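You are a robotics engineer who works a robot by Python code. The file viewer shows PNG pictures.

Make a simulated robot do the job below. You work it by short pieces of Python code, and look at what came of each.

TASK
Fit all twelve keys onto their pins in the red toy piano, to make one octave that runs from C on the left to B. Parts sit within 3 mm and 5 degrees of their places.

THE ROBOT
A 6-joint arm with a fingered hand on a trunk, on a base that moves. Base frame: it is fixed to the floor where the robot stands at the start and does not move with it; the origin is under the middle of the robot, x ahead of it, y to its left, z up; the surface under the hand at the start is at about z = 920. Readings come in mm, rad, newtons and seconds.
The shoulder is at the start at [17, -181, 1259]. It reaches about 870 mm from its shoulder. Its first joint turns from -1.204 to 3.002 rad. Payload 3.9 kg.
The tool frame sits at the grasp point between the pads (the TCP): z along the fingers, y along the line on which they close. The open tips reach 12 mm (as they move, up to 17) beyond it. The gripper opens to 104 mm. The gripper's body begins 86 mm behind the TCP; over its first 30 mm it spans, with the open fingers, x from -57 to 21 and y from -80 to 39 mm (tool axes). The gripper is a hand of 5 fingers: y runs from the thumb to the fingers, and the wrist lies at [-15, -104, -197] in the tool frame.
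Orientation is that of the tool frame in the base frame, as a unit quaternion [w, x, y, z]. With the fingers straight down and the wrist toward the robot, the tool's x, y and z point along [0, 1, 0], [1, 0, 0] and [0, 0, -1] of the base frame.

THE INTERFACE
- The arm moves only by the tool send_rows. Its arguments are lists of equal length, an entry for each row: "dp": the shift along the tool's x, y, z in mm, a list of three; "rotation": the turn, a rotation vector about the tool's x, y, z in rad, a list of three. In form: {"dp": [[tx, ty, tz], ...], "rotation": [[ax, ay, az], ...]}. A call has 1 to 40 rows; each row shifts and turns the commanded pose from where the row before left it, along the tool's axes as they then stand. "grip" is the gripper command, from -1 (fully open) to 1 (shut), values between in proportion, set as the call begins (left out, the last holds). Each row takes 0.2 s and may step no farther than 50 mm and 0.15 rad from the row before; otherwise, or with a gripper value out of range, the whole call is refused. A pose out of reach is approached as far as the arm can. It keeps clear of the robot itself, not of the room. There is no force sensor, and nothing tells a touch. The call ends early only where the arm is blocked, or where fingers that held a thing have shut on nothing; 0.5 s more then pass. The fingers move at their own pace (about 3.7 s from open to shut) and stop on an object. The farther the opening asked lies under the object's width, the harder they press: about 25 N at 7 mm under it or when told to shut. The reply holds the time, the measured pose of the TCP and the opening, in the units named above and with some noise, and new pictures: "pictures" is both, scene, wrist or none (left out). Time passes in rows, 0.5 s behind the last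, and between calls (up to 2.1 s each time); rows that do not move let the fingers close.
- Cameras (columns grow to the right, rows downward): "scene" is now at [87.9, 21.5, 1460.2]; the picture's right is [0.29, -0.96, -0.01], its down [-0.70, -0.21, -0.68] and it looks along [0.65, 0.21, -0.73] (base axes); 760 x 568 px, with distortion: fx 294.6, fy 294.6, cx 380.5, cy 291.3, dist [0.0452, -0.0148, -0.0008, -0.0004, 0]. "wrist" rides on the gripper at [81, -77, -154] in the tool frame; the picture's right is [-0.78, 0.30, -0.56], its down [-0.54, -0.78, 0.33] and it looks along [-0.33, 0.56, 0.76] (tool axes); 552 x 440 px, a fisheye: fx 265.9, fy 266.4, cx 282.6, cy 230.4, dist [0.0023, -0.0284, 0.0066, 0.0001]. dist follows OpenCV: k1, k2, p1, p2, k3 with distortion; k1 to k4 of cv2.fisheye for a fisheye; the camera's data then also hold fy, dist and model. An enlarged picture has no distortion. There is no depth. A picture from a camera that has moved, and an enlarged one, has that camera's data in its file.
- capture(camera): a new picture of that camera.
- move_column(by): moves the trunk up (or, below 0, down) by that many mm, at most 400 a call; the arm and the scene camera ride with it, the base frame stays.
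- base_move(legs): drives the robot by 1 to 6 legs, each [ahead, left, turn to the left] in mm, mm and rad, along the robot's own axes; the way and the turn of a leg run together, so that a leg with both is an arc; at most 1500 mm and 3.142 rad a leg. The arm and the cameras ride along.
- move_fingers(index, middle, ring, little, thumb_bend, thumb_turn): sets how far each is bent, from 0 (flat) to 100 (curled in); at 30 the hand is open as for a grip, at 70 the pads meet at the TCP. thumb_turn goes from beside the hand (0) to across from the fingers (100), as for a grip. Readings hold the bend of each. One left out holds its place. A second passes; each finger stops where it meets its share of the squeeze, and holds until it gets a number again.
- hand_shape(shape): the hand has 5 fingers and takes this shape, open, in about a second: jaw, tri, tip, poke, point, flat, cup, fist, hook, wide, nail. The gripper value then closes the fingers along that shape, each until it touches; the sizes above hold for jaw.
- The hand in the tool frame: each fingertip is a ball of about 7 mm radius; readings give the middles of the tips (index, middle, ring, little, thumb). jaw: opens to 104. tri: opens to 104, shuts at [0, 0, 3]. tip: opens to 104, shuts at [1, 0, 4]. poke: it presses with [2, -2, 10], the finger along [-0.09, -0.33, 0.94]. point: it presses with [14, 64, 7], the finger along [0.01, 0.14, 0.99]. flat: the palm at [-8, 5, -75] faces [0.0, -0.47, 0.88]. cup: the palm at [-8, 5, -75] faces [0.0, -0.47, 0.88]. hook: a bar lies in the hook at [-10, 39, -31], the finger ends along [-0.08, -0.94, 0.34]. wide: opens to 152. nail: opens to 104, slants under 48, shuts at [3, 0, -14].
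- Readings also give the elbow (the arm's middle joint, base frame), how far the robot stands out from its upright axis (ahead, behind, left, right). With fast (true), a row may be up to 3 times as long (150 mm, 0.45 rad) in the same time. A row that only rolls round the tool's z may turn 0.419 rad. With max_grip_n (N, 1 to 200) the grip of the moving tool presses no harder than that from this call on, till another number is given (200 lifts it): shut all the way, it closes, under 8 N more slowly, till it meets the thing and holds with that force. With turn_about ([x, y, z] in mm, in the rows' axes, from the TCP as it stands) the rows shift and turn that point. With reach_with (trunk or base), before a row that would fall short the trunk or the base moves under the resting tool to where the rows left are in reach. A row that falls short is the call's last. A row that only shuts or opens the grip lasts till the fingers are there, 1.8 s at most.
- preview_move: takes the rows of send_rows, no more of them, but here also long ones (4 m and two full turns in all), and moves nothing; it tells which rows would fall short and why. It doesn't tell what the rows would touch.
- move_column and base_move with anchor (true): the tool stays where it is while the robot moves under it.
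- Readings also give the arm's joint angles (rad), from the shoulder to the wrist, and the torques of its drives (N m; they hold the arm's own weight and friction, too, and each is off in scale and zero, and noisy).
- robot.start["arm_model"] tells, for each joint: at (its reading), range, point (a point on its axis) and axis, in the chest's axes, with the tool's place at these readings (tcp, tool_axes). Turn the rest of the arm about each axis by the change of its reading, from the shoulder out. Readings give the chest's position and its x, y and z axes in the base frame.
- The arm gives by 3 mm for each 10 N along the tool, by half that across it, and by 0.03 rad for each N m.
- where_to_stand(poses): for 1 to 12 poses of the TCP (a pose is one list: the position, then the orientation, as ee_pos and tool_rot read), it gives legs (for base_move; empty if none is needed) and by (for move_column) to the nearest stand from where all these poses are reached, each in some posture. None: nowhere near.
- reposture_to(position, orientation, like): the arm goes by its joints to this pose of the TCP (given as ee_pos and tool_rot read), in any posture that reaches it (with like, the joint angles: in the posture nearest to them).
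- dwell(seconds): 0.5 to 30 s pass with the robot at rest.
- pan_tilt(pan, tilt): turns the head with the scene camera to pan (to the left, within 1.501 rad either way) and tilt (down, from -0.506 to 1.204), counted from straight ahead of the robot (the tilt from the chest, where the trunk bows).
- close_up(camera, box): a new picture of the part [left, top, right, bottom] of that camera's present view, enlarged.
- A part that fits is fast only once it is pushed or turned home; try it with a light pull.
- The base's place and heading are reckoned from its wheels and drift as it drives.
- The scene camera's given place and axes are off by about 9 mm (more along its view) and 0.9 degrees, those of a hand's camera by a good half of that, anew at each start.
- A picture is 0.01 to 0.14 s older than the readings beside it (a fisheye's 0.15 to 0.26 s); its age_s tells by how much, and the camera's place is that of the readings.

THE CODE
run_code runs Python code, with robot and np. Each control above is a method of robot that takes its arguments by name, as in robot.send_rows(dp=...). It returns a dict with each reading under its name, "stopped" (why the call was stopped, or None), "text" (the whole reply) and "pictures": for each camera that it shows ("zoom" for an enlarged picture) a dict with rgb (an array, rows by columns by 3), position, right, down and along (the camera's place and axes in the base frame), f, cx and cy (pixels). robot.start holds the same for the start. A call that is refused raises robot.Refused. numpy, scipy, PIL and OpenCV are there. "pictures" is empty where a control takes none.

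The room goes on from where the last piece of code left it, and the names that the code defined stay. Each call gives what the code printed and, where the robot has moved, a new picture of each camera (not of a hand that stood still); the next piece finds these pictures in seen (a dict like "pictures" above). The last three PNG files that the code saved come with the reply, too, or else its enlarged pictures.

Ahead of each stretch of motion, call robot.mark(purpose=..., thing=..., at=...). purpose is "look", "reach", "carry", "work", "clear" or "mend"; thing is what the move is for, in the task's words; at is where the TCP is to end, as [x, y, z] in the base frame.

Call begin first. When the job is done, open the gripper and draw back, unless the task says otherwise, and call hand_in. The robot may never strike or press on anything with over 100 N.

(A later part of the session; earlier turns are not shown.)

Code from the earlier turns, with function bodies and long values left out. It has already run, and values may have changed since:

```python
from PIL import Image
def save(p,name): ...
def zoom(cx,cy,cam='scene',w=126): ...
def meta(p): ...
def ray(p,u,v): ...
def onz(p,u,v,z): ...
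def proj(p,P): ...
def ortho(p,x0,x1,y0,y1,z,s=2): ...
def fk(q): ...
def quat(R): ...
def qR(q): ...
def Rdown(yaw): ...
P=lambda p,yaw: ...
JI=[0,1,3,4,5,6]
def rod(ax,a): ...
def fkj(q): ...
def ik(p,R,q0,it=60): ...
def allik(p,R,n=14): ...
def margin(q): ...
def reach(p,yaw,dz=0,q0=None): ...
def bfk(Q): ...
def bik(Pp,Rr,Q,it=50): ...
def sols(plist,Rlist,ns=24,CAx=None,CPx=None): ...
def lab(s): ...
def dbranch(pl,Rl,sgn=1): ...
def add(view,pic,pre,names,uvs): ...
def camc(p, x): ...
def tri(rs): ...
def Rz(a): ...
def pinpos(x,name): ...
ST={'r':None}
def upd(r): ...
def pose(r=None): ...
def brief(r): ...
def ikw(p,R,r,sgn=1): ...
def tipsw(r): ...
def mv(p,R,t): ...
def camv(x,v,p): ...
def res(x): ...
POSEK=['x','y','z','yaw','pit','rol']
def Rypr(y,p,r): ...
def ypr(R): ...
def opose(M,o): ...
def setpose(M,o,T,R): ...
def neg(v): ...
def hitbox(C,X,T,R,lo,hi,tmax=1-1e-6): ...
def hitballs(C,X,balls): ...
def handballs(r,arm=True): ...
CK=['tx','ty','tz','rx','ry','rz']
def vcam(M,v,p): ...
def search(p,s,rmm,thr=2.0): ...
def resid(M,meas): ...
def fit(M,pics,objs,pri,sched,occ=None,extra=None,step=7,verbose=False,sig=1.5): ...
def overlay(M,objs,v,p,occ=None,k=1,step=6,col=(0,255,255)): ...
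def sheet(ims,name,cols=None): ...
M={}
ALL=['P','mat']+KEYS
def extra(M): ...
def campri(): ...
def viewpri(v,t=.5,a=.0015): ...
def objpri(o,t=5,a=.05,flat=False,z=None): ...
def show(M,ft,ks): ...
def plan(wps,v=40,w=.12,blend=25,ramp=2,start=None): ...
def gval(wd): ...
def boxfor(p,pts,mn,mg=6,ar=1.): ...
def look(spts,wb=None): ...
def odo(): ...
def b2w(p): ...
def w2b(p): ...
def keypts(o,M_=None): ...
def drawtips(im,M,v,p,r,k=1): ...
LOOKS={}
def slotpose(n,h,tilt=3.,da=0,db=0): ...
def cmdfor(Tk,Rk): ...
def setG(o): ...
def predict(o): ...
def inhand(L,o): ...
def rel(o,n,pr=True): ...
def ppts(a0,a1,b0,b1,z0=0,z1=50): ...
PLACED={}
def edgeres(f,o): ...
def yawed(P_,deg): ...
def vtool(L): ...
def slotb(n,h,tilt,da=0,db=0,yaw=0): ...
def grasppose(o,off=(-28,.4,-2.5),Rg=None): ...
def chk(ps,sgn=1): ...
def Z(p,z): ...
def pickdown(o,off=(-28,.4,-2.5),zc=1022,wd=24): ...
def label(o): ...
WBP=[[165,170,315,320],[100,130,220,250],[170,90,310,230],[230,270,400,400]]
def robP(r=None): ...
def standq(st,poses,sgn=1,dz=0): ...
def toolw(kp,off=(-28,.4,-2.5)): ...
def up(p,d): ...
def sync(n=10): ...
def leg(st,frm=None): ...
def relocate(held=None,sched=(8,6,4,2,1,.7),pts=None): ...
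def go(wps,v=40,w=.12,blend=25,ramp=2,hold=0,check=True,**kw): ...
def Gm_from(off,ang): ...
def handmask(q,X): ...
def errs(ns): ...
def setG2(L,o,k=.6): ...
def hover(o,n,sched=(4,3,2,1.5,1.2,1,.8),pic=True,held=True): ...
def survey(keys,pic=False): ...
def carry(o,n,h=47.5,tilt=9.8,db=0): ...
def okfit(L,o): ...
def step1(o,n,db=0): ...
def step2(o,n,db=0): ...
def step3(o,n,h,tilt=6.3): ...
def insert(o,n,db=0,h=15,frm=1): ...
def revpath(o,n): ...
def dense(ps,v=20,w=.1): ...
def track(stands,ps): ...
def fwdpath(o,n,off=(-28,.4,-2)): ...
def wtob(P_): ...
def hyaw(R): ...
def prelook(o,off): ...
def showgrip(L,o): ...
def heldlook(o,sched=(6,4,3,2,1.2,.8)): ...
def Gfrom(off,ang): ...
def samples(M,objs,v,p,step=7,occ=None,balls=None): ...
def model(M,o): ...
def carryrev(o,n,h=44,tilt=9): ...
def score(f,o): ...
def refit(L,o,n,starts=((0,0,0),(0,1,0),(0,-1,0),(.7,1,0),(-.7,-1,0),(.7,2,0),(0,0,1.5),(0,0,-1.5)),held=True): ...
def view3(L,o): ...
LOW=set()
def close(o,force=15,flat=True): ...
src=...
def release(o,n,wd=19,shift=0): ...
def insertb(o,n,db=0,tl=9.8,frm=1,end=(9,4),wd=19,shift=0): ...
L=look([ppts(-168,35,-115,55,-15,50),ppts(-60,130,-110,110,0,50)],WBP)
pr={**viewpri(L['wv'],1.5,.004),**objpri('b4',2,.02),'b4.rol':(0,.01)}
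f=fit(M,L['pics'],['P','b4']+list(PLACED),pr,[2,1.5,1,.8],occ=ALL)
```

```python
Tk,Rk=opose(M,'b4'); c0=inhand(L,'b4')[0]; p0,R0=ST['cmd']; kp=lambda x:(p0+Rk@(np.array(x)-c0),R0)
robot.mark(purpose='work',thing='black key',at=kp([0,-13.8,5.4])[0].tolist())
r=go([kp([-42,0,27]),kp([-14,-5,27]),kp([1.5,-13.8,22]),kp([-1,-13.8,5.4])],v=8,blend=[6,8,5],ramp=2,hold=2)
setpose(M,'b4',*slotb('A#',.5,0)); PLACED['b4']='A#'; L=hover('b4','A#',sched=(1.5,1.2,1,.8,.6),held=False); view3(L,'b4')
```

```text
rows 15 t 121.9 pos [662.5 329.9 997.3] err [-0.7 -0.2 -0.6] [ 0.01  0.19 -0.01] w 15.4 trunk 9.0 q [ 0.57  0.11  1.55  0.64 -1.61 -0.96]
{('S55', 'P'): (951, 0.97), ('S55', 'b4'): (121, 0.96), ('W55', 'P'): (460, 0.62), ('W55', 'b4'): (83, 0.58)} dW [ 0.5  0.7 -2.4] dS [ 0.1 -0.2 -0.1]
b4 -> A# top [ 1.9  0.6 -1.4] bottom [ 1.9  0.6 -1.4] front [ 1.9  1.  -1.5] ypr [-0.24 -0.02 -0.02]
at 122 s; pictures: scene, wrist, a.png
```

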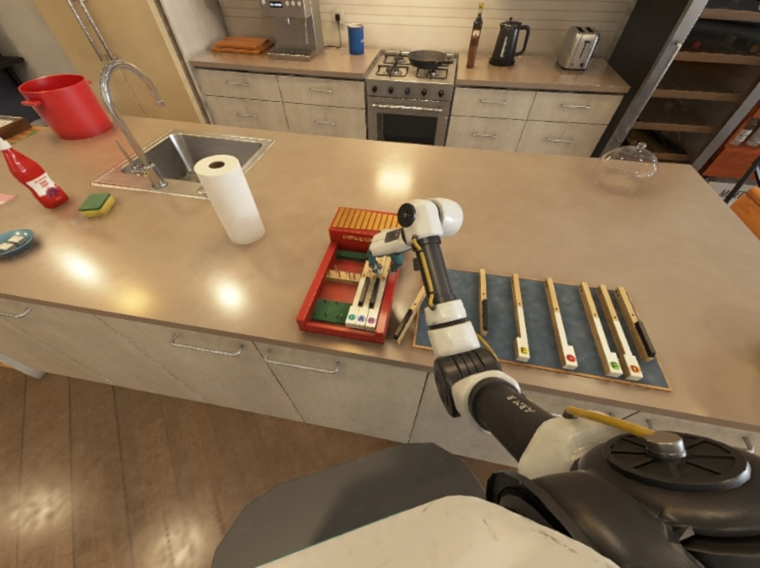

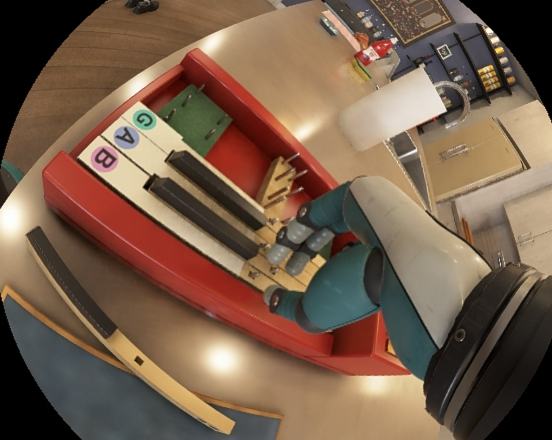

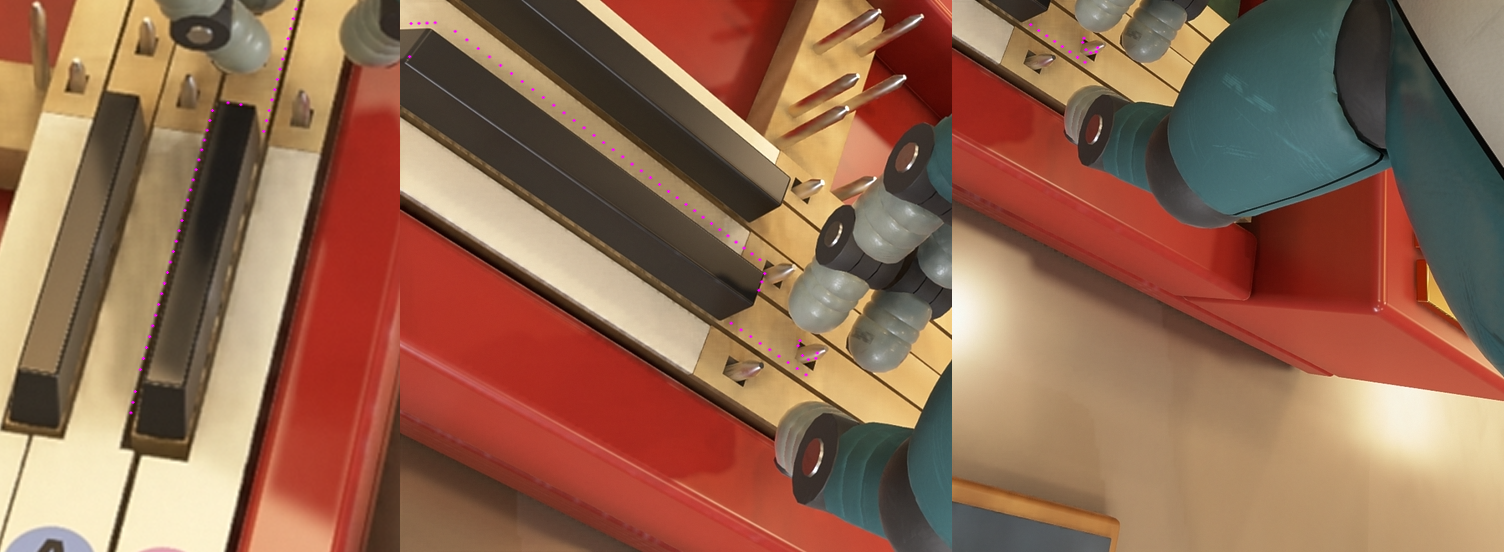

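```python
setpose(M,'b4',*slotb('A#',.5,0))
survey(['b2','E','C','F','D','b5'])
for o in 'FED': print(o,track([robP()],fwdpath(o,o)))
p0,R0=ST['cmd']
for o in 'FE':
    gp,Rg=grasppose(o,(-28,.4,-2)); w=[(Z(p0,1022),R0),(Z(gp,1010),Rg),(gp,Rg)]+[wtob(x) for x in fwdpath(o,o)[::-1][1:]]
    dp,ro,_=plan(w,v=45,ramp=0,blend=.1); print(len(dp),robot.preview_move(dp=dp,rotation=ro)['text'].split('\n')[0])
    print(standq(robP(),fwdpath(o,o))[1][:,JI].round(2))
Image.fromarray(np.zeros((8,8,3),np.uint8)).save('a.png')
```

```text
b2 [0. 0. 0.] [-0. -0.  0.] None
E [-0.   0.1 -0. ] [ 0. -0. -0.] (208, 1.0)
C [ 0.   0.1 -0. ] [ 0.  0. -0.] (423, 0.98)
F [-0.   0.1  0. ] [ 0. -0.  0.] (527, 0.98)
D [ 0.  0. -0.] [ 0. -0.  0.] (503, 1.0)
b5 [ 0.1  0.1 -0. ] [-0.  0. -0.] (327, 0.95)
F (array([-0.015]), array([5.453]), array([1070.845]))
E (array([0.042]), array([36.788]), array([1070.942]))
D (array([-1.]), array([10.329]), array([1071.091]))
30 every row is in reach
[[ 0.58 -0.13  1.49  0.37 -1.61 -1.  ]
 [ 0.6  -0.15  1.57  0.34 -1.67 -0.98]
 [ 0.45  0.27  1.83  0.82 -1.8  -0.8 ]
 [ 0.33  1.22  0.84  1.74 -1.72 -1.71]
 [ 0.62  1.04  0.49  1.38 -1.74 -1.95]]
22 every row is in reach
[[ 0.6  -0.16  1.46  0.35 -1.59 -1.  ]
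 [ 0.62 -0.18  1.53  0.31 -1.66 -0.99]
 [ 0.45  0.27  1.83  0.82 -1.8  -0.8 ]
 [ 0.04  1.25  1.53  1.85 -1.34 -1.2 ]
 [ 0.08  1.07  1.43  1.68 -1.38 -1.28]]
at 122 s; pictures: scene, wrist, a.png
```

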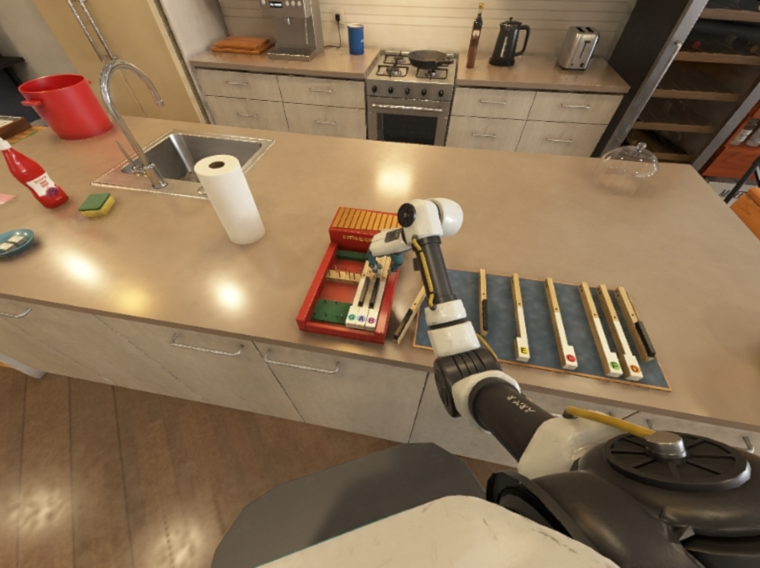

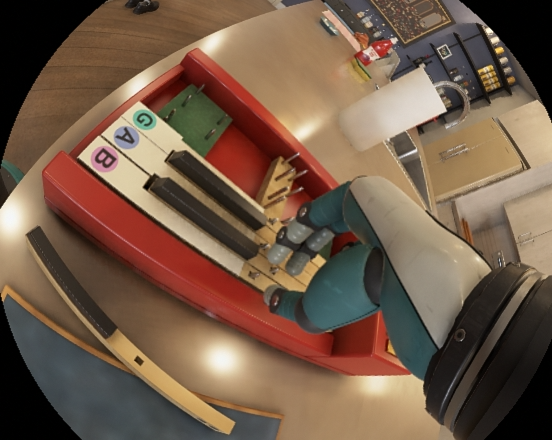

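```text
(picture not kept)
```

```python
src=r'''
def approach(o,off,zc=1024,wd=22,Rg=None):
    p0,R0=ST['cmd']; gp,Rg=grasppose(o,off,Rg); robot.mark(purpose='reach',thing=label(o),at=gp.tolist())
    go([(Z(p0,zc),R0),(Z(gp,1008),Rg),(gp+[0,0,18],Rg)],v=32,blend=[14,20],ramp=3,hold=2,grip=gval(wd))
    return prelook(o,off),gp,Rg
'''
open('lib15.py','w').write(src); exec(src)
OFW=(-28,1,-2.2)
L,gp,Rg=approach('F',OFW)
if np.abs(L['e']).max()<4:
    r=go([(gp-L['e']*[.8,.7,.4],Rg)],v=7,ramp=1,hold=1); L=prelook('F',OFW)
    if -4.5<L['ih'][0][2]<-.5: L=close('F')
showgrip(L,'F')
```

```text
rows 24 t 127.7 pos [ 549.5 -184.6  969.3] err [2.1 0.5 2.8] [ 0.11 -0.01  0.04] w 23.3 trunk 9.0 q [ 0.35  1.15  0.8   1.66 -1.68 -1.76]
hand at [-25.2   2.2  17.9] [-0.25  0.01  0.06] {('S57', 'F'): (212, 0.98), ('W57', 'F'): (478, 0.76)}
vis-cmd [2.8 1.1 2.1]
rows 5 t 128.9 pos [ 545.  -186.5  947.3] err [-0.  -0.9 -0.3] [ 0.11 -0.01  0.04] w 23.3 trunk 9.0 q [ 0.4   1.1   0.71  1.59 -1.68 -1.83]
hand at [-28.4   0.1  -1.6] [-0.18  0.04  0.26] {('S58', 'F'): (209, 0.97), ('W58', 'F'): (480, 0.72)}
vis-cmd [ 1.8 -0.2  1.5]
w 8.4 [[8.2, 9.1, 4.7], [-8.6, 9.8, 3.1], [-0.2, -12.8, 2.7]]
in hand [-29.4   1.5  -2.5] [-0.02  0.02 -1.05] {('S59', 'F'): (201, 0.98), ('W59', 'F'): (477, 0.81)}
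at 130 s; pictures: scene, wrist, a.png
```

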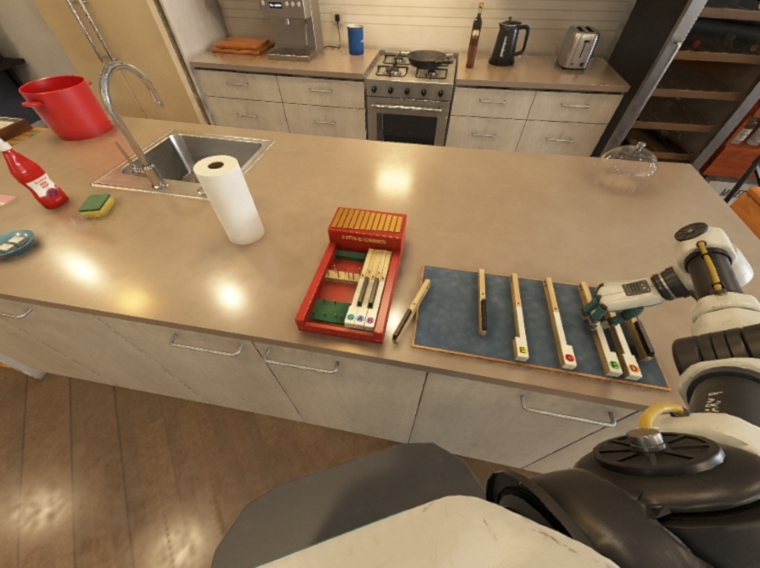

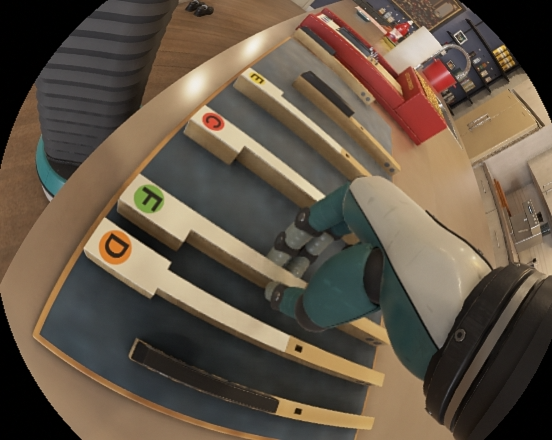

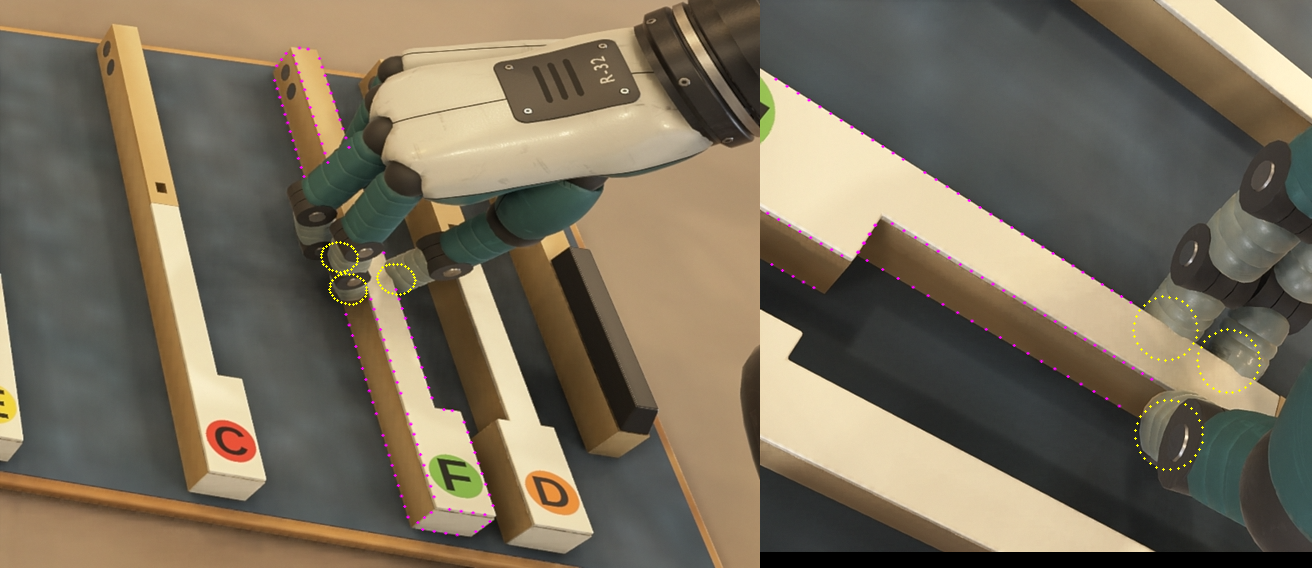

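```python
def carry(o,n,h=47,tilt=8.4,db=0):
    p0,R0=ST['cmd']; robot.mark(purpose='carry',thing=label(o),at=cmdfor(*slotb(n,15,6))[0].tolist())
    hv=cmdfor(*slotb(n,h,tilt,db=db)); pre=cmdfor(*slotb(n,h+11,tilt-1,da=-4,db=-6)); mid=cmdfor(*slotb('B',h+9,4,da=-12,db=-55))
    return go([(p0+[0,0,62],R0),mid,pre,hv],v=32,blend=[26,30,8],ramp=3,hold=3)
Gfrom(L['ih'][0]+[0,.3,.3],L['ih'][1]+[.2,2,.2])
r=carry('F','F',db=.5); L=hover('F','F'); rel('G','G')
```

```text
rows 27 t 136.7 pos [ 632.5  415.7 1014.5] err [-0.7 -2.3 -0.5] [-0.27  0.26 -0.09] w 7.2 trunk 9.0 q [ 0.6  -0.16  1.56  0.34 -1.66 -0.98]
{('S60', 'P'): (377, 0.99), ('S60', 'F'): (275, 0.71), ('W60', 'P'): (386, 0.63), ('W60', 'F'): (456, 0.92)} dW [ 1.1  0.2 -1.1] dS [-1.5 -0.  -0.8]
vis-cmd [ 0.7 -2.5  0.9] [0.14 0.3  0.21]
in hand [-29.8   3.2  -5.2] [ 2.87  2.39 -2.32]
F -> F top [-2.8 -0.2 48.8] bottom [-0.1 -0.7 49. ] front [ 1.2 -7.1 32. ] ypr [ 2.9  -7.77 -1.81]
G -> G top [-0.2 -0.   0.3] bottom [-0.2 -0.5  0.3] front [-0.2 -0.7  0.3] ypr [ 0.09 -0.03 -1.47]
at 137 s; pictures: scene, wrist, a.png
```

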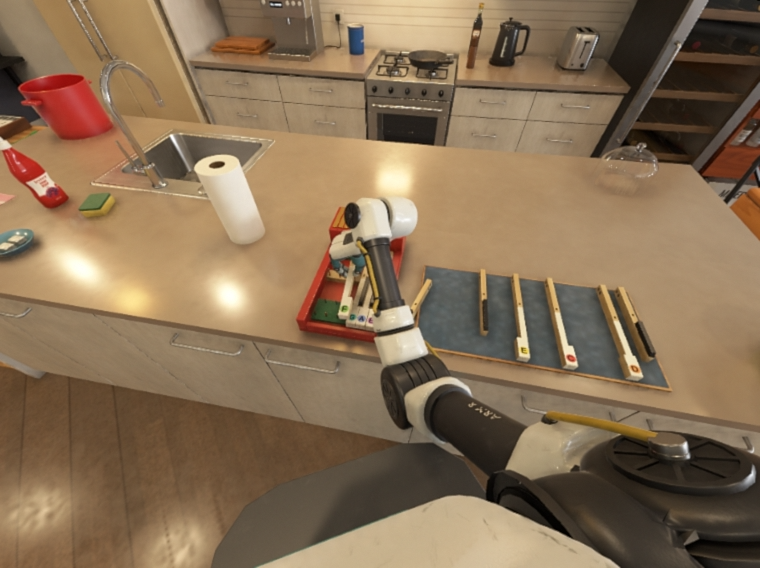

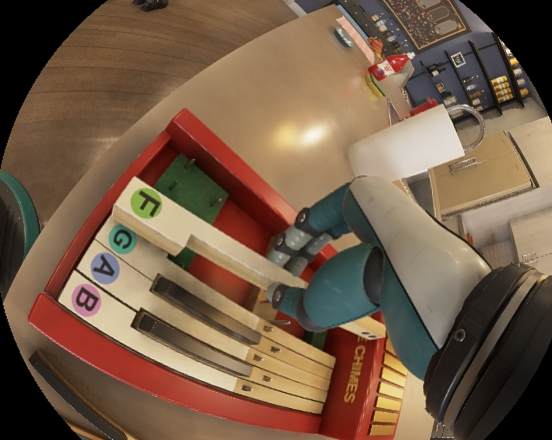

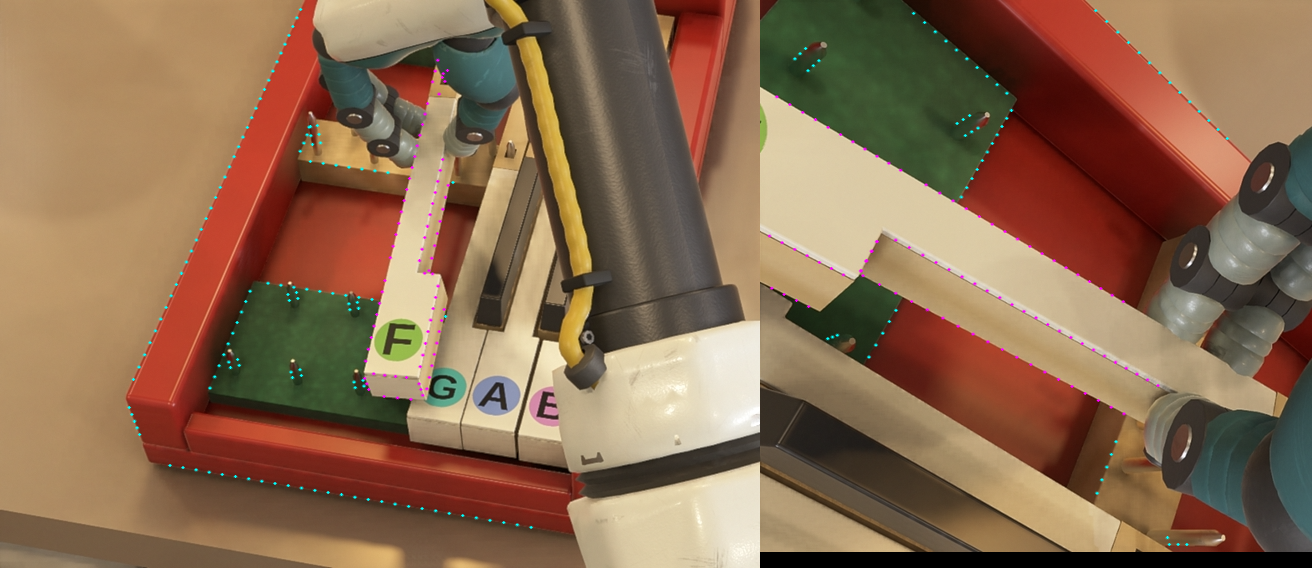

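```python
WBP=[[165,170,315,320],[100,130,220,250],[150,90,290,230],[230,270,400,400],[60,205,200,345]]
def seatpri(o):
    n=PLACED[o]; T,R=slotb(n,.5,0); y=ypr(R)
    return {o+'.'+k:(m,s) for k,m,s in zip(POSEK,np.r_[T,y],[.6,.35,.12,.003,.001,.012])}
def fullfit(L,o,n,sched,held=True):
    pr={**viewpri(L['sv'],.7,.0015),**viewpri(L['wv'],1.5,.004),**objpri(o,3,.03)}
    for k in PLACED:
        if k!=o: pr.update(seatpri(k))
    f=fit(M,L['pics'],['P',o]+[k for k in PLACED if k!=o],pr,sched,occ=ALL); L['f']=f; print(f['st']); show(M,f,list(viewpri(L['sv']))+list(viewpri(L['wv'])))
    if held: setG(o); setG2(L,o); L['ih']=inhand(L,o); print('in hand',*L['ih'])
    L['rel']=rel(o,n)
for k,n in PLACED.items(): setpose(M,k,*slotb(n,.5,0,da=-.5))
L=look([ppts(-168,35,-80,110,-15,50),ppts(-60,130,-110,110,0,50)],WBP)
fullfit(L,'F','F',[2.5,2,2,1.5,1.5,1,1,.8,.8])
for k in PLACED: rel(k,PLACED[k])
sheet([overlay(M,['P','F']+list(PLACED),*L['pics'][i],ALL,step=12) for i in (3,5,6)],'a.png')
```

```text
{('S61', 'P'): (382, 0.96), ('S61', 'F'): (270, 0.93), ('S61', 'A'): (66, 0.36), ('S61', 'G'): (75, 0.32), ('S61', 'B'): (1, 1.0), ('S61', 'b3'): (31, 0.35), ('W61', 'P'): (476, 0.62), ('W61', 'F'): (593, 0.93), ('W61', 'A'): (304, 0.94), ('W61', 'G'): (305, 0.95), ('W61', 'b3'): (206, 0.97), ('W61', 'B'): (427, 0.99), ('W61', 'b4'): (198, 0.91)}
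S61.tx=-0.84(0.53)  S61.ty=-0.04(0.55)  S61.tz=0.28(0.55)  S61.rx=-0.01(0.04)  S61.ry=0.05(0.04)  S61.rz=-0.01(0.05)  W61.tx=1.52(0.26)  W61.ty=0.19(0.20)  W61.tz=-1.38(0.10)  W61.rx=0.28(0.05)  W61.ry=0.17(0.06)  W61.rz=0.11(0.04)
vis-cmd [ 0.7 -2.8  1.2] [0.06 0.34 0.23]
in hand [-29.7   2.8  -4.4] [ 3.04  2.73 -2.42]
F -> F top [-2.7  0.  48.1] bottom [-0.1 -0.5 48.3] front [ 1.1 -7.3 32.1] ypr [ 3.11 -7.37 -2.02]
A -> A top [ 0.1 -0.3  0.5] bottom [ 0.1 -0.7  0.5] front [ 0.1 -0.8  0.5] ypr [ 0.05 -0.01 -1.25]
G -> G top [-0.2 -0.3  0.5] bottom [-0.2 -0.7  0.5] front [-0.2 -0.9  0.5] ypr [ 0.1  -0.02 -1.25]
B -> B top [-0.7 -0.8  0.5] bottom [-0.7 -0.8  0.5] front [-0.7 -1.1  0.5] ypr [ 0.14 -0.   -0.07]
b3 -> G# top [-0.8 -0.5  0.4] bottom [-0.8 -0.4  0.4] front [-0.8 -0.4  0.5] ypr [-0.    0.01  0.18]
b4 -> A# top [ 0.7 -0.5  0.5] bottom [ 0.7 -1.   0.5] front [ 0.7 -1.5  0.5] ypr [ 0.27  0.   -1.49]
at 137 s; pictures: a.png
```

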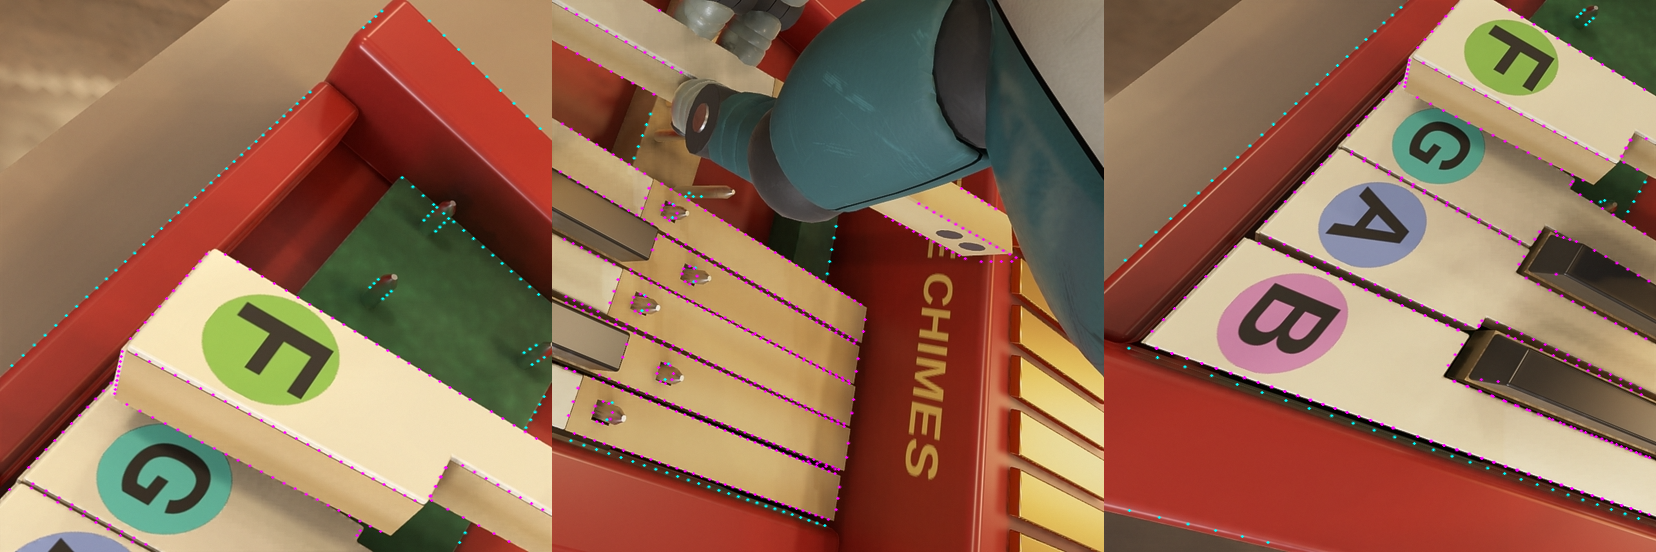

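```python
Wp=[x for x in L['pics'] if x[0][0]=='W']; Sp=[x for x in L['pics'] if x[0][0]=='S']
f=fit(M,Wp,['P'],viewpri(L['wv'],1.5,.004),[2.5,2,1.5,1,1,.8],occ=ALL); print(f['st']); show(M,f,viewpri(L['wv']))
g=dict(f); g['meas']=[f['meas'][i] for i in (0,3,4)]; edgeres(g,'P')
pr={}
for k in PLACED: pr.update(objpri(k,1,.01))
f=fit(M,L['pics'],list(PLACED),pr,[1,.8,.6,.6],occ=ALL); print(f['st'])
for k in PLACED: rel(k,PLACED[k])
f=fit(M,L['pics'],['F'],objpri('F',3,.03),[3,3,2,2,1.5,1,.8,.6],occ=ALL); print(f['st']); rel('F','F'); print(inhand(L,'F'))
sheet([overlay(M,['P','F']+list(PLACED),*L['pics'][i],ALL,step=12) for i in (0,2,5)],'a.png')
```

```text
{('W61', 'P'): (476, 0.64)}
W61.tx=1.81(0.56)  W61.ty=-0.09(0.40)  W61.tz=-1.66(0.14)  W61.rx=0.11(0.08)  W61.ry=0.08(0.13)  W61.rz=0.10(0.06)
W61 884
    [-85.  61.  -8.] [-85.  61.   5.] 5 -0.54 +- 0.01 g 4
    [-85.  61.  -8.] [-85.  61.   5.] 5 0.36 +- 0.52 g 5
    [-126.   47.   -8.] [-126.   47.    5.] 6 -0.18 +- 0.02 g 8
    [-126.   47.   -8.] [-126.   47.    5.] 6 -0.28 +- 0.01 g 8
    [16. -8.  1.] [16. -8. 25.] 6 -0.52 +- 0.43 g 4
    [ -6. -84.   0.] [-6. 84.  0.] 7 -0.33 +- 0.04 g 16
    [-75. -84.  -9.] [-75.  84.  -9.] 21 0.09 +- 0.03 g 15
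    [-142.   84.   -9.] [-75.  84.  -9.] 20 0.08 +- 0.01 g 13
    [-162.  104.   18.] [110. 104.  18.] 14 -0.43 +- 0.03 g 21
W61 690
    [16. -8.  1.] [16. -8. 25.] 5 -0.39 +- 0.08 g 4
    [ -6. -84.   0.] [-6. 84.  0.] 7 -0.30 +- 0.05 g 16
    [106. -84.   0.] [106.  84.   0.] 8 -0.19 +- 0.03 g 10
    [-162.  -86.   18.] [110. -86.  18.] 26 -0.06 +- 0.30 g 17
W61 587
    [-126.   47.   -8.] [-126.   47.    5.] 4 -0.15 +- 0.04 g 8
    [-126.   47.   -8.] [-126.   47.    5.] 4 -0.28 +- 0.01 g 7
    [-75. -84.  -9.] [-75.  84.  -9.] 7 0.16 +- 0.04 g 8
    [-162.  -86.   18.] [110. -86.  18.] 27 0.22 +- 0.09 g 17
    [-162. -104.   18.] [ 110. -104.   18.] 6 -0.25 +- 0.12 g 15
    [-164.  -81.    0.] [-164.   81.    0.] 32 -0.01 +- 0.02 g 15
{('S61', 'A'): (33, 0.67), ('S61', 'G'): (35, 0.69), ('S61', 'B'): (1, 1.0), ('S61', 'b3'): (19, 0.84), ('W61', 'A'): (305, 0.94), ('W61', 'G'): (314, 0.94), ('W61', 'b3'): (204, 0.98), ('W61', 'B'): (424, 0.99), ('W61', 'b4'): (172, 0.96)}
A -> A top [-0.1 -0.9  0.7] bottom [-0.1 -1.5  0.7] front [-0.1 -1.4  0.7] ypr [-0.05 -0.01 -1.85]
G -> G top [-0.3 -1.   1. ] bottom [-0.3 -1.6  1. ] front [-0.3 -1.5  0.5] ypr [-0.04 -0.21 -1.88]
B -> B top [-0.9 -1.4  0.7] bottom [-0.9 -1.4  0.7] front [-0.9 -1.5  0.7] ypr [ 0.05  0.02 -0.06]
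b3 -> G# top [-0.5 -0.9  0.1] bottom [-0.5 -0.9  0.1] front [-0.5 -0.7  0.1] ypr [-0.13 -0.    0.16]
b4 -> A# top [ 0.8 -1.1  0.8] bottom [ 0.8 -1.7  0.8] front [ 0.8 -2.   1. ] ypr [ 0.22  0.14 -1.64]
{('S61', 'F'): (275, 0.96), ('W61', 'F'): (600, 0.91)}
F -> F top [-2.5  0.6 46.2] bottom [-0.2 -0.1 46.3] front [ 0.8 -7.6 32.1] ypr [ 3.45 -6.49 -2.32]
(array([-29.6,   2. ,  -2.8]), array([ 3.44,  3.59, -2.48]))
at 137 s; pictures: a.png
```

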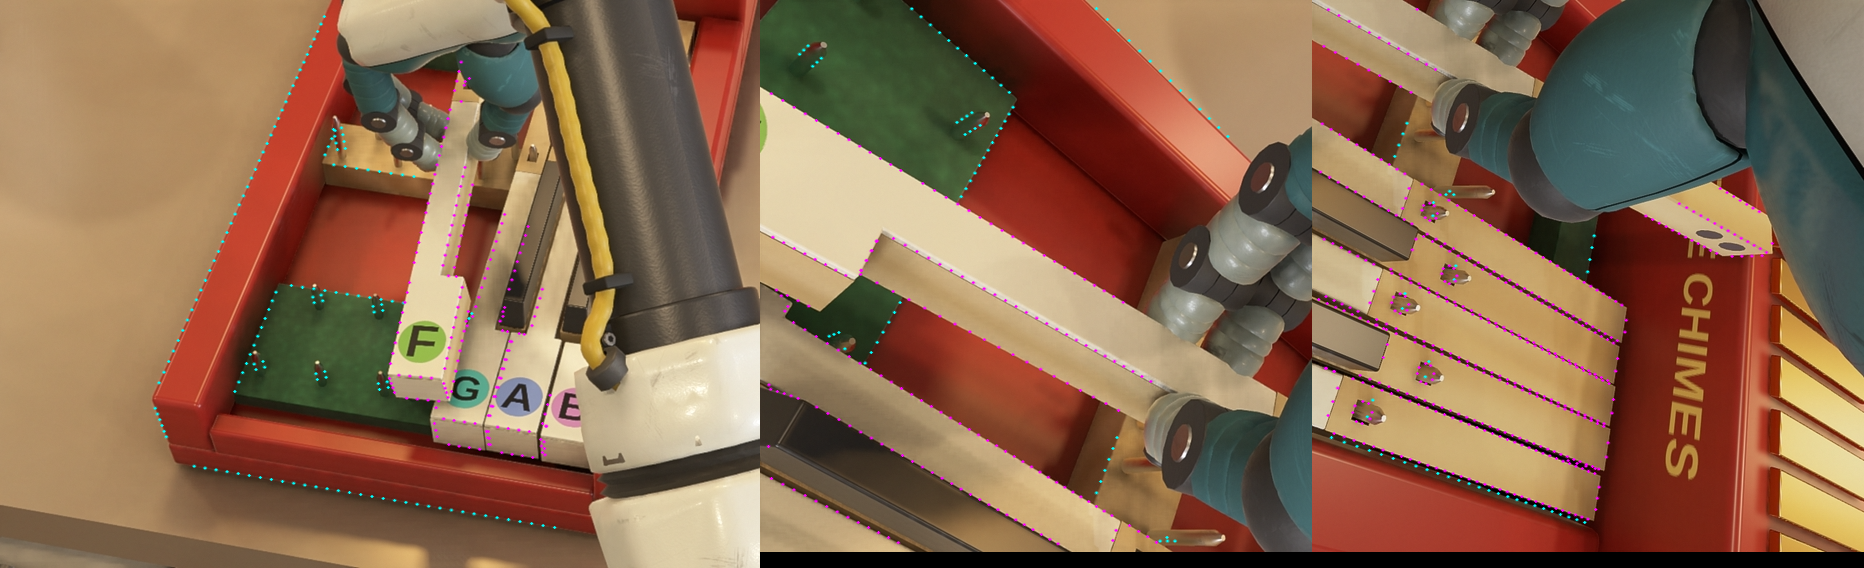

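```python
s1=open('lib1.py').read()
s1=s1.replace("e((a0+4,s*(bi+rr),zc-rr),(a1-4,s*(bi+rr),zc-rr),r=q*rr,w=.5); ","")
s1=s1.replace("            e((a0+4,-bo+rr,M['z0']+rr),(a2-4,-bo+rr,M['z0']+rr),r=q*rr,w=.4)\n","")
s1=s1.replace("            e((-hx,s*hy,0),(hx,s*hy,0),(0,s,0),w=1.5); e(","            if o not in PLACED: e((-hx,s*hy,0),(hx,s*hy,0),(0,s,0),w=1.5); e(")
open('lib1.py','w').write(s1); exec(s1)
for k,n in PLACED.items(): setpose(M,k,*slotb(n,.5,0,da={'A':-.2,'G':-.4,'B':-1,'b3':-1,'b4':.6}[k],db={'B':-.5}.get(k,0)))
f=fit(M,Wp,list(PLACED),viewpri(L['wv'],1.5,.004),[2,2,1.5,1,.8],occ=ALL); show(M,f,viewpri(L['wv']))
fullfit(L,'F','F',[{'*':1,'F':2},1,1,.8,.8,.6])
for k in PLACED: rel(k,PLACED[k])
sheet([overlay(M,['P','F']+list(PLACED),*L['pics'][i],ALL,step=12) for i in (0,5)],'a.png')
```

```text
W61.tx=1.36(0.24)  W61.ty=-1.31(0.31)  W61.tz=-0.87(0.17)  W61.rx=-0.01(0.08)  W61.ry=0.16(0.08)  W61.rz=-0.01(0.06)
{('S61', 'P'): (380, 0.93), ('S61', 'F'): (270, 0.95), ('S61', 'A'): (65, 0.37), ('S61', 'G'): (74, 0.32), ('S61', 'B'): (2, 1.0), ('S61', 'b3'): (27, 0.41), ('W61', 'P'): (422, 0.61), ('W61', 'F'): (593, 0.93), ('W61', 'A'): (296, 0.94), ('W61', 'G'): (298, 0.94), ('W61', 'b3'): (199, 0.97), ('W61', 'B'): (418, 0.99), ('W61', 'b4'): (218, 0.94)}
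S61.tx=-0.99(0.53)  S61.ty=-0.11(0.55)  S61.tz=0.43(0.55)  S61.rx=-0.02(0.04)  S61.ry=0.06(0.04)  S61.rz=-0.01(0.05)  W61.tx=1.83(0.28)  W61.ty=0.07(0.21)  W61.tz=-1.34(0.11)  W61.rx=0.25(0.05)  W61.ry=0.11(0.07)  W61.rz=0.09(0.04)
vis-cmd [ 0.7 -2.7  1.3] [-0.01  0.38  0.24]
in hand [-29.7   2.8  -4.3] [ 3.05  2.75 -2.43]
F -> F top [-2.6  0.1 48.1] bottom [-0.1 -0.4 48.3] front [ 1.2 -7.3 32.2] ypr [ 3.14 -7.32 -2.09]
A -> A top [ 0.1 -0.2  0.5] bottom [ 0.1 -0.6  0.5] front [ 0.1 -0.7  0.5] ypr [ 0.05 -0.01 -1.06]
G -> G top [-0.2 -0.2  0.5] bottom [-0.2 -0.6  0.5] front [-0.2 -0.8  0.4] ypr [ 0.1  -0.02 -1.14]
B -> B top [-0.6 -0.8  0.5] bottom [-0.6 -0.8  0.5] front [-0.6 -1.1  0.5] ypr [0.15 0.   0.  ]
b3 -> G# top [-0.6 -0.4  0.5] bottom [-0.6 -0.4  0.5] front [-0.6 -0.4  0.5] ypr [-0.01  0.01  0.12]
b4 -> A# top [ 0.5 -0.4  0.5] bottom [0.5 0.2 0.5] front [ 0.5 -0.3  0.5] ypr [ 0.25 -0.01  1.6 ]
at 137 s; pictures: a.png
```

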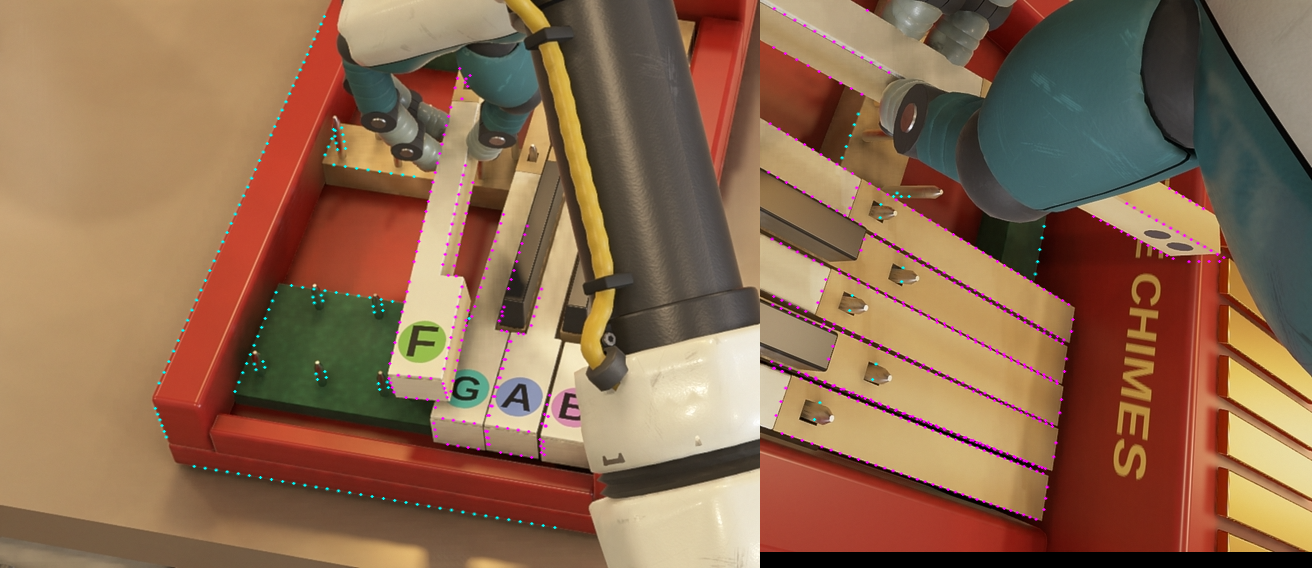

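```python
src=r'''
def hover(o,n,sched=(4,3,2,1.5,1.2,1,.8),pic=True,held=True,wait=True):
    b=np.clip(M['b'+n],-30,30); oth=[k for k in PLACED if k!=o]
    L=look([ppts(-168,35,b-85,b+85,-15,50),ppts(-60,130,-110,110,0,50)],WBP)
    if held: predict(o)
    pr={**viewpri(L['sv'],.7,.0015),**viewpri(L['wv'],1.5,.004)}
    fit(M,L['pics'],['P']+oth,pr,[2.5,2,1.5,1],occ=ALL,step=10)
    fit(M,L['pics'],[o],objpri(o,3,.04) if held else {**objpri(o,2,.02),o+'.rol':(0,.005)},sched,occ=ALL)
    for k in oth: pr.update(seatpri(k))
    f=fit(M,L['pics'],['P']+oth,pr,[1,.8,.6],occ=ALL)
    f2=fit(M,L['pics'],[o],objpri(o,3,.04) if held else {**objpri(o,2,.02),o+'.rol':(0,.005)},[1.5,1.2,1,.8,.8] if held else [.8,.6],occ=ALL)
    f2['st'].update(f['st']); L['f']=f2
    tot=lambda v:round(sum(a*q for (v_,k),(a,q) in f['st'].items() if v_==v and k!='P')/max(1,sum(a for (v_,k),(a,q) in f['st'].items() if v_==v and k!='P')),2)
    print({k:v for k,v in f2['st'].items() if k[1] in('P',o)},'seated',tot(L['sv']),tot(L['wv']),'dW',np.round([M[L['wv']+'.'+k] for k in CK[:3]],1),'dS',np.round([M[L['sv']+'.'+k] for k in CK[:3]],1))
    if held: setG(o); setG2(L,o); L['ih']=inhand(L,o); print('in hand',*L['ih'])
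    L['rel']=rel(o,n)
    if pic: sheet([overlay(M,['P',o],v,p,ALL,step=14) for v,p in [L['pics'][0],L['pics'][2],L['pics'][5]]],'a.png')
    return L
def rest(n=1): return upd(robot.send_rows(dp=[[0,0,0]]*n,rotation=[[0,0,0]]*n))
'''
open('lib16.py','w').write(src); exec(src)
for k,n in PLACED.items(): setpose(M,k,*slotb(n,.5,0,da={'A':-.2,'G':-.4,'B':-1,'b3':-1,'b4':.6}[k],db={'B':-.5}.get(k,0)))
brief(rest()); L=hover('F','F')
for k in PLACED: rel(k,PLACED[k])
```

```text
t 136.9 stop None pos [ 632.6  415.7 1014.6] yaw 81.07 z [ 0.176 -0.018 -0.984] w 7.2 q [ 0.6  -0.16  0.    1.56  0.34 -1.66 -0.98] trunk [-448.0, 9.0]
{('S62', 'F'): (271, 0.83), ('W62', 'F'): (599, 0.89), ('S62', 'P'): (376, 0.98), ('W62', 'P'): (388, 0.72)} seated 0.96 0.95 dW [ 2.9  1.1 -0.7] dS [ 0.3  0.1 -0.4]
vis-cmd [ 2.3 -3.6  0.6] [-0.31  0.47  0.16]
in hand [-29.6   1.5  -1.8] [ 3.65  4.06 -2.46]
F -> F top [-0.8  0.8 44.2] bottom [ 1.3  0.1 44.4] front [ 2.2 -8.  31.4] ypr [ 3.7  -5.9  -2.53]
A -> A top [-0.   0.1  0.5] bottom [ 0.  -0.3  0.5] front [ 0.  -0.2  0.5] ypr [-0.02 -0.01 -1.02]
G -> G top [-0.3  0.1  0.5] bottom [-0.3 -0.4  0.5] front [-0.3 -0.4  0.4] ypr [ 0.01 -0.02 -1.35]
B -> B top [-0.7 -0.5  0.6] bottom [-0.7 -0.4  0.6] front [-0.7 -0.6  0.6] ypr [0.08 0.01 0.29]
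b3 -> G# top [-0.5 -0.1  0.5] bottom [-0.5 -0.1  0.5] front [-0.5  0.   0.5] ypr [-0.1   0.01 -0.09]
b4 -> A# top [ 0.5 -0.1  0.5] bottom [0.5 0.5 0.5] front [0.5 0.2 0.5] ypr [ 0.17 -0.01  1.63]
at 137 s; pictures: scene, wrist, a.png
```

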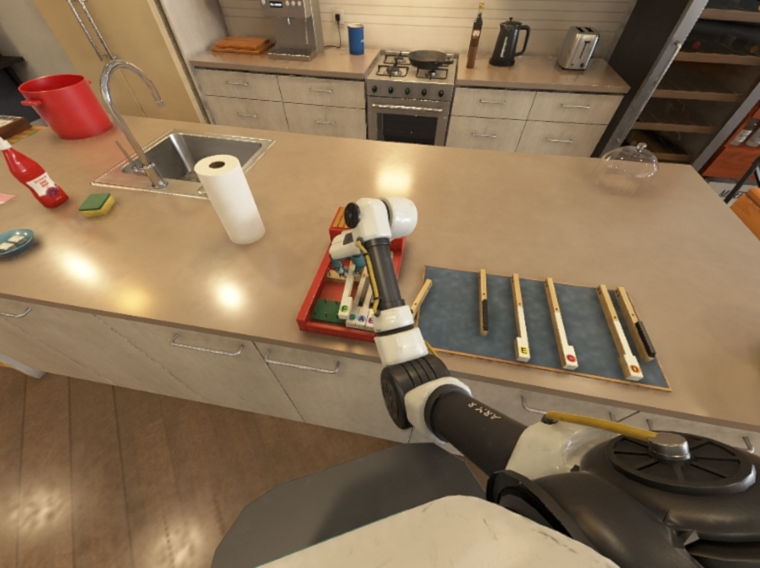

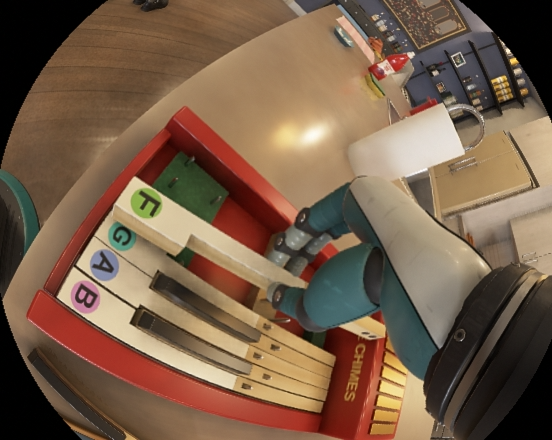

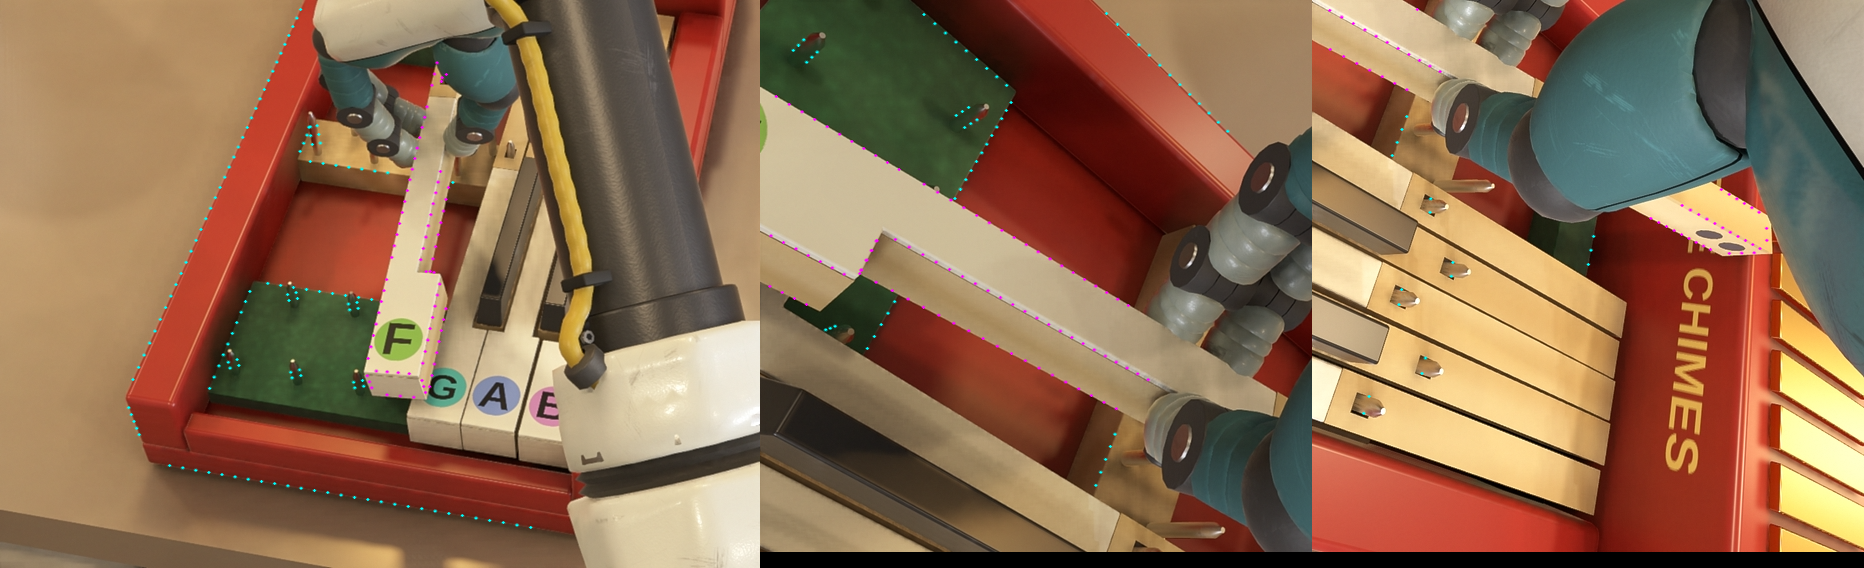

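```python
EM=np.array([1.5,-2.7,1.0]); setG2(L,'F')
go([cmdfor(*slotb('F',45.5,8.5,da=-.3,db=.4))],v=3,w=.025,ramp=1,hold=4); L=hover('F','F')
```

```text
vis-cmd [ 2.3 -3.6  0.6] [-0.31  0.47  0.16]
rows 9 t 138.8 pos [ 631.4  418.  1014.4] err [-0.5 -1.3 -0.2] [-0.07  0.1   0.11] w 7.7 trunk 9.0 q [ 0.55 -0.18  1.62  0.31 -1.6  -0.96]
{('S63', 'F'): (241, 0.86), ('W63', 'F'): (613, 0.89), ('S63', 'P'): (373, 0.95), ('W63', 'P'): (395, 0.83)} seated 0.97 0.95 dW [ 2.1  0.4 -0.8] dS [ 0.2  0.2 -0.2]
vis-cmd [ 1.6 -2.8  0.5] [-0.12  0.31  0.46]
in hand [-29.3   1.9  -2.4] [ 2.31  2.83 -1.94]
F -> F top [-3.8 -0.2 46.1] bottom [-0.4 -0.  46.4] front [ 1.4  2.3 25.2] ypr [-1.09 -9.65  0.74]
at 139 s; pictures: scene, wrist, a.png
```

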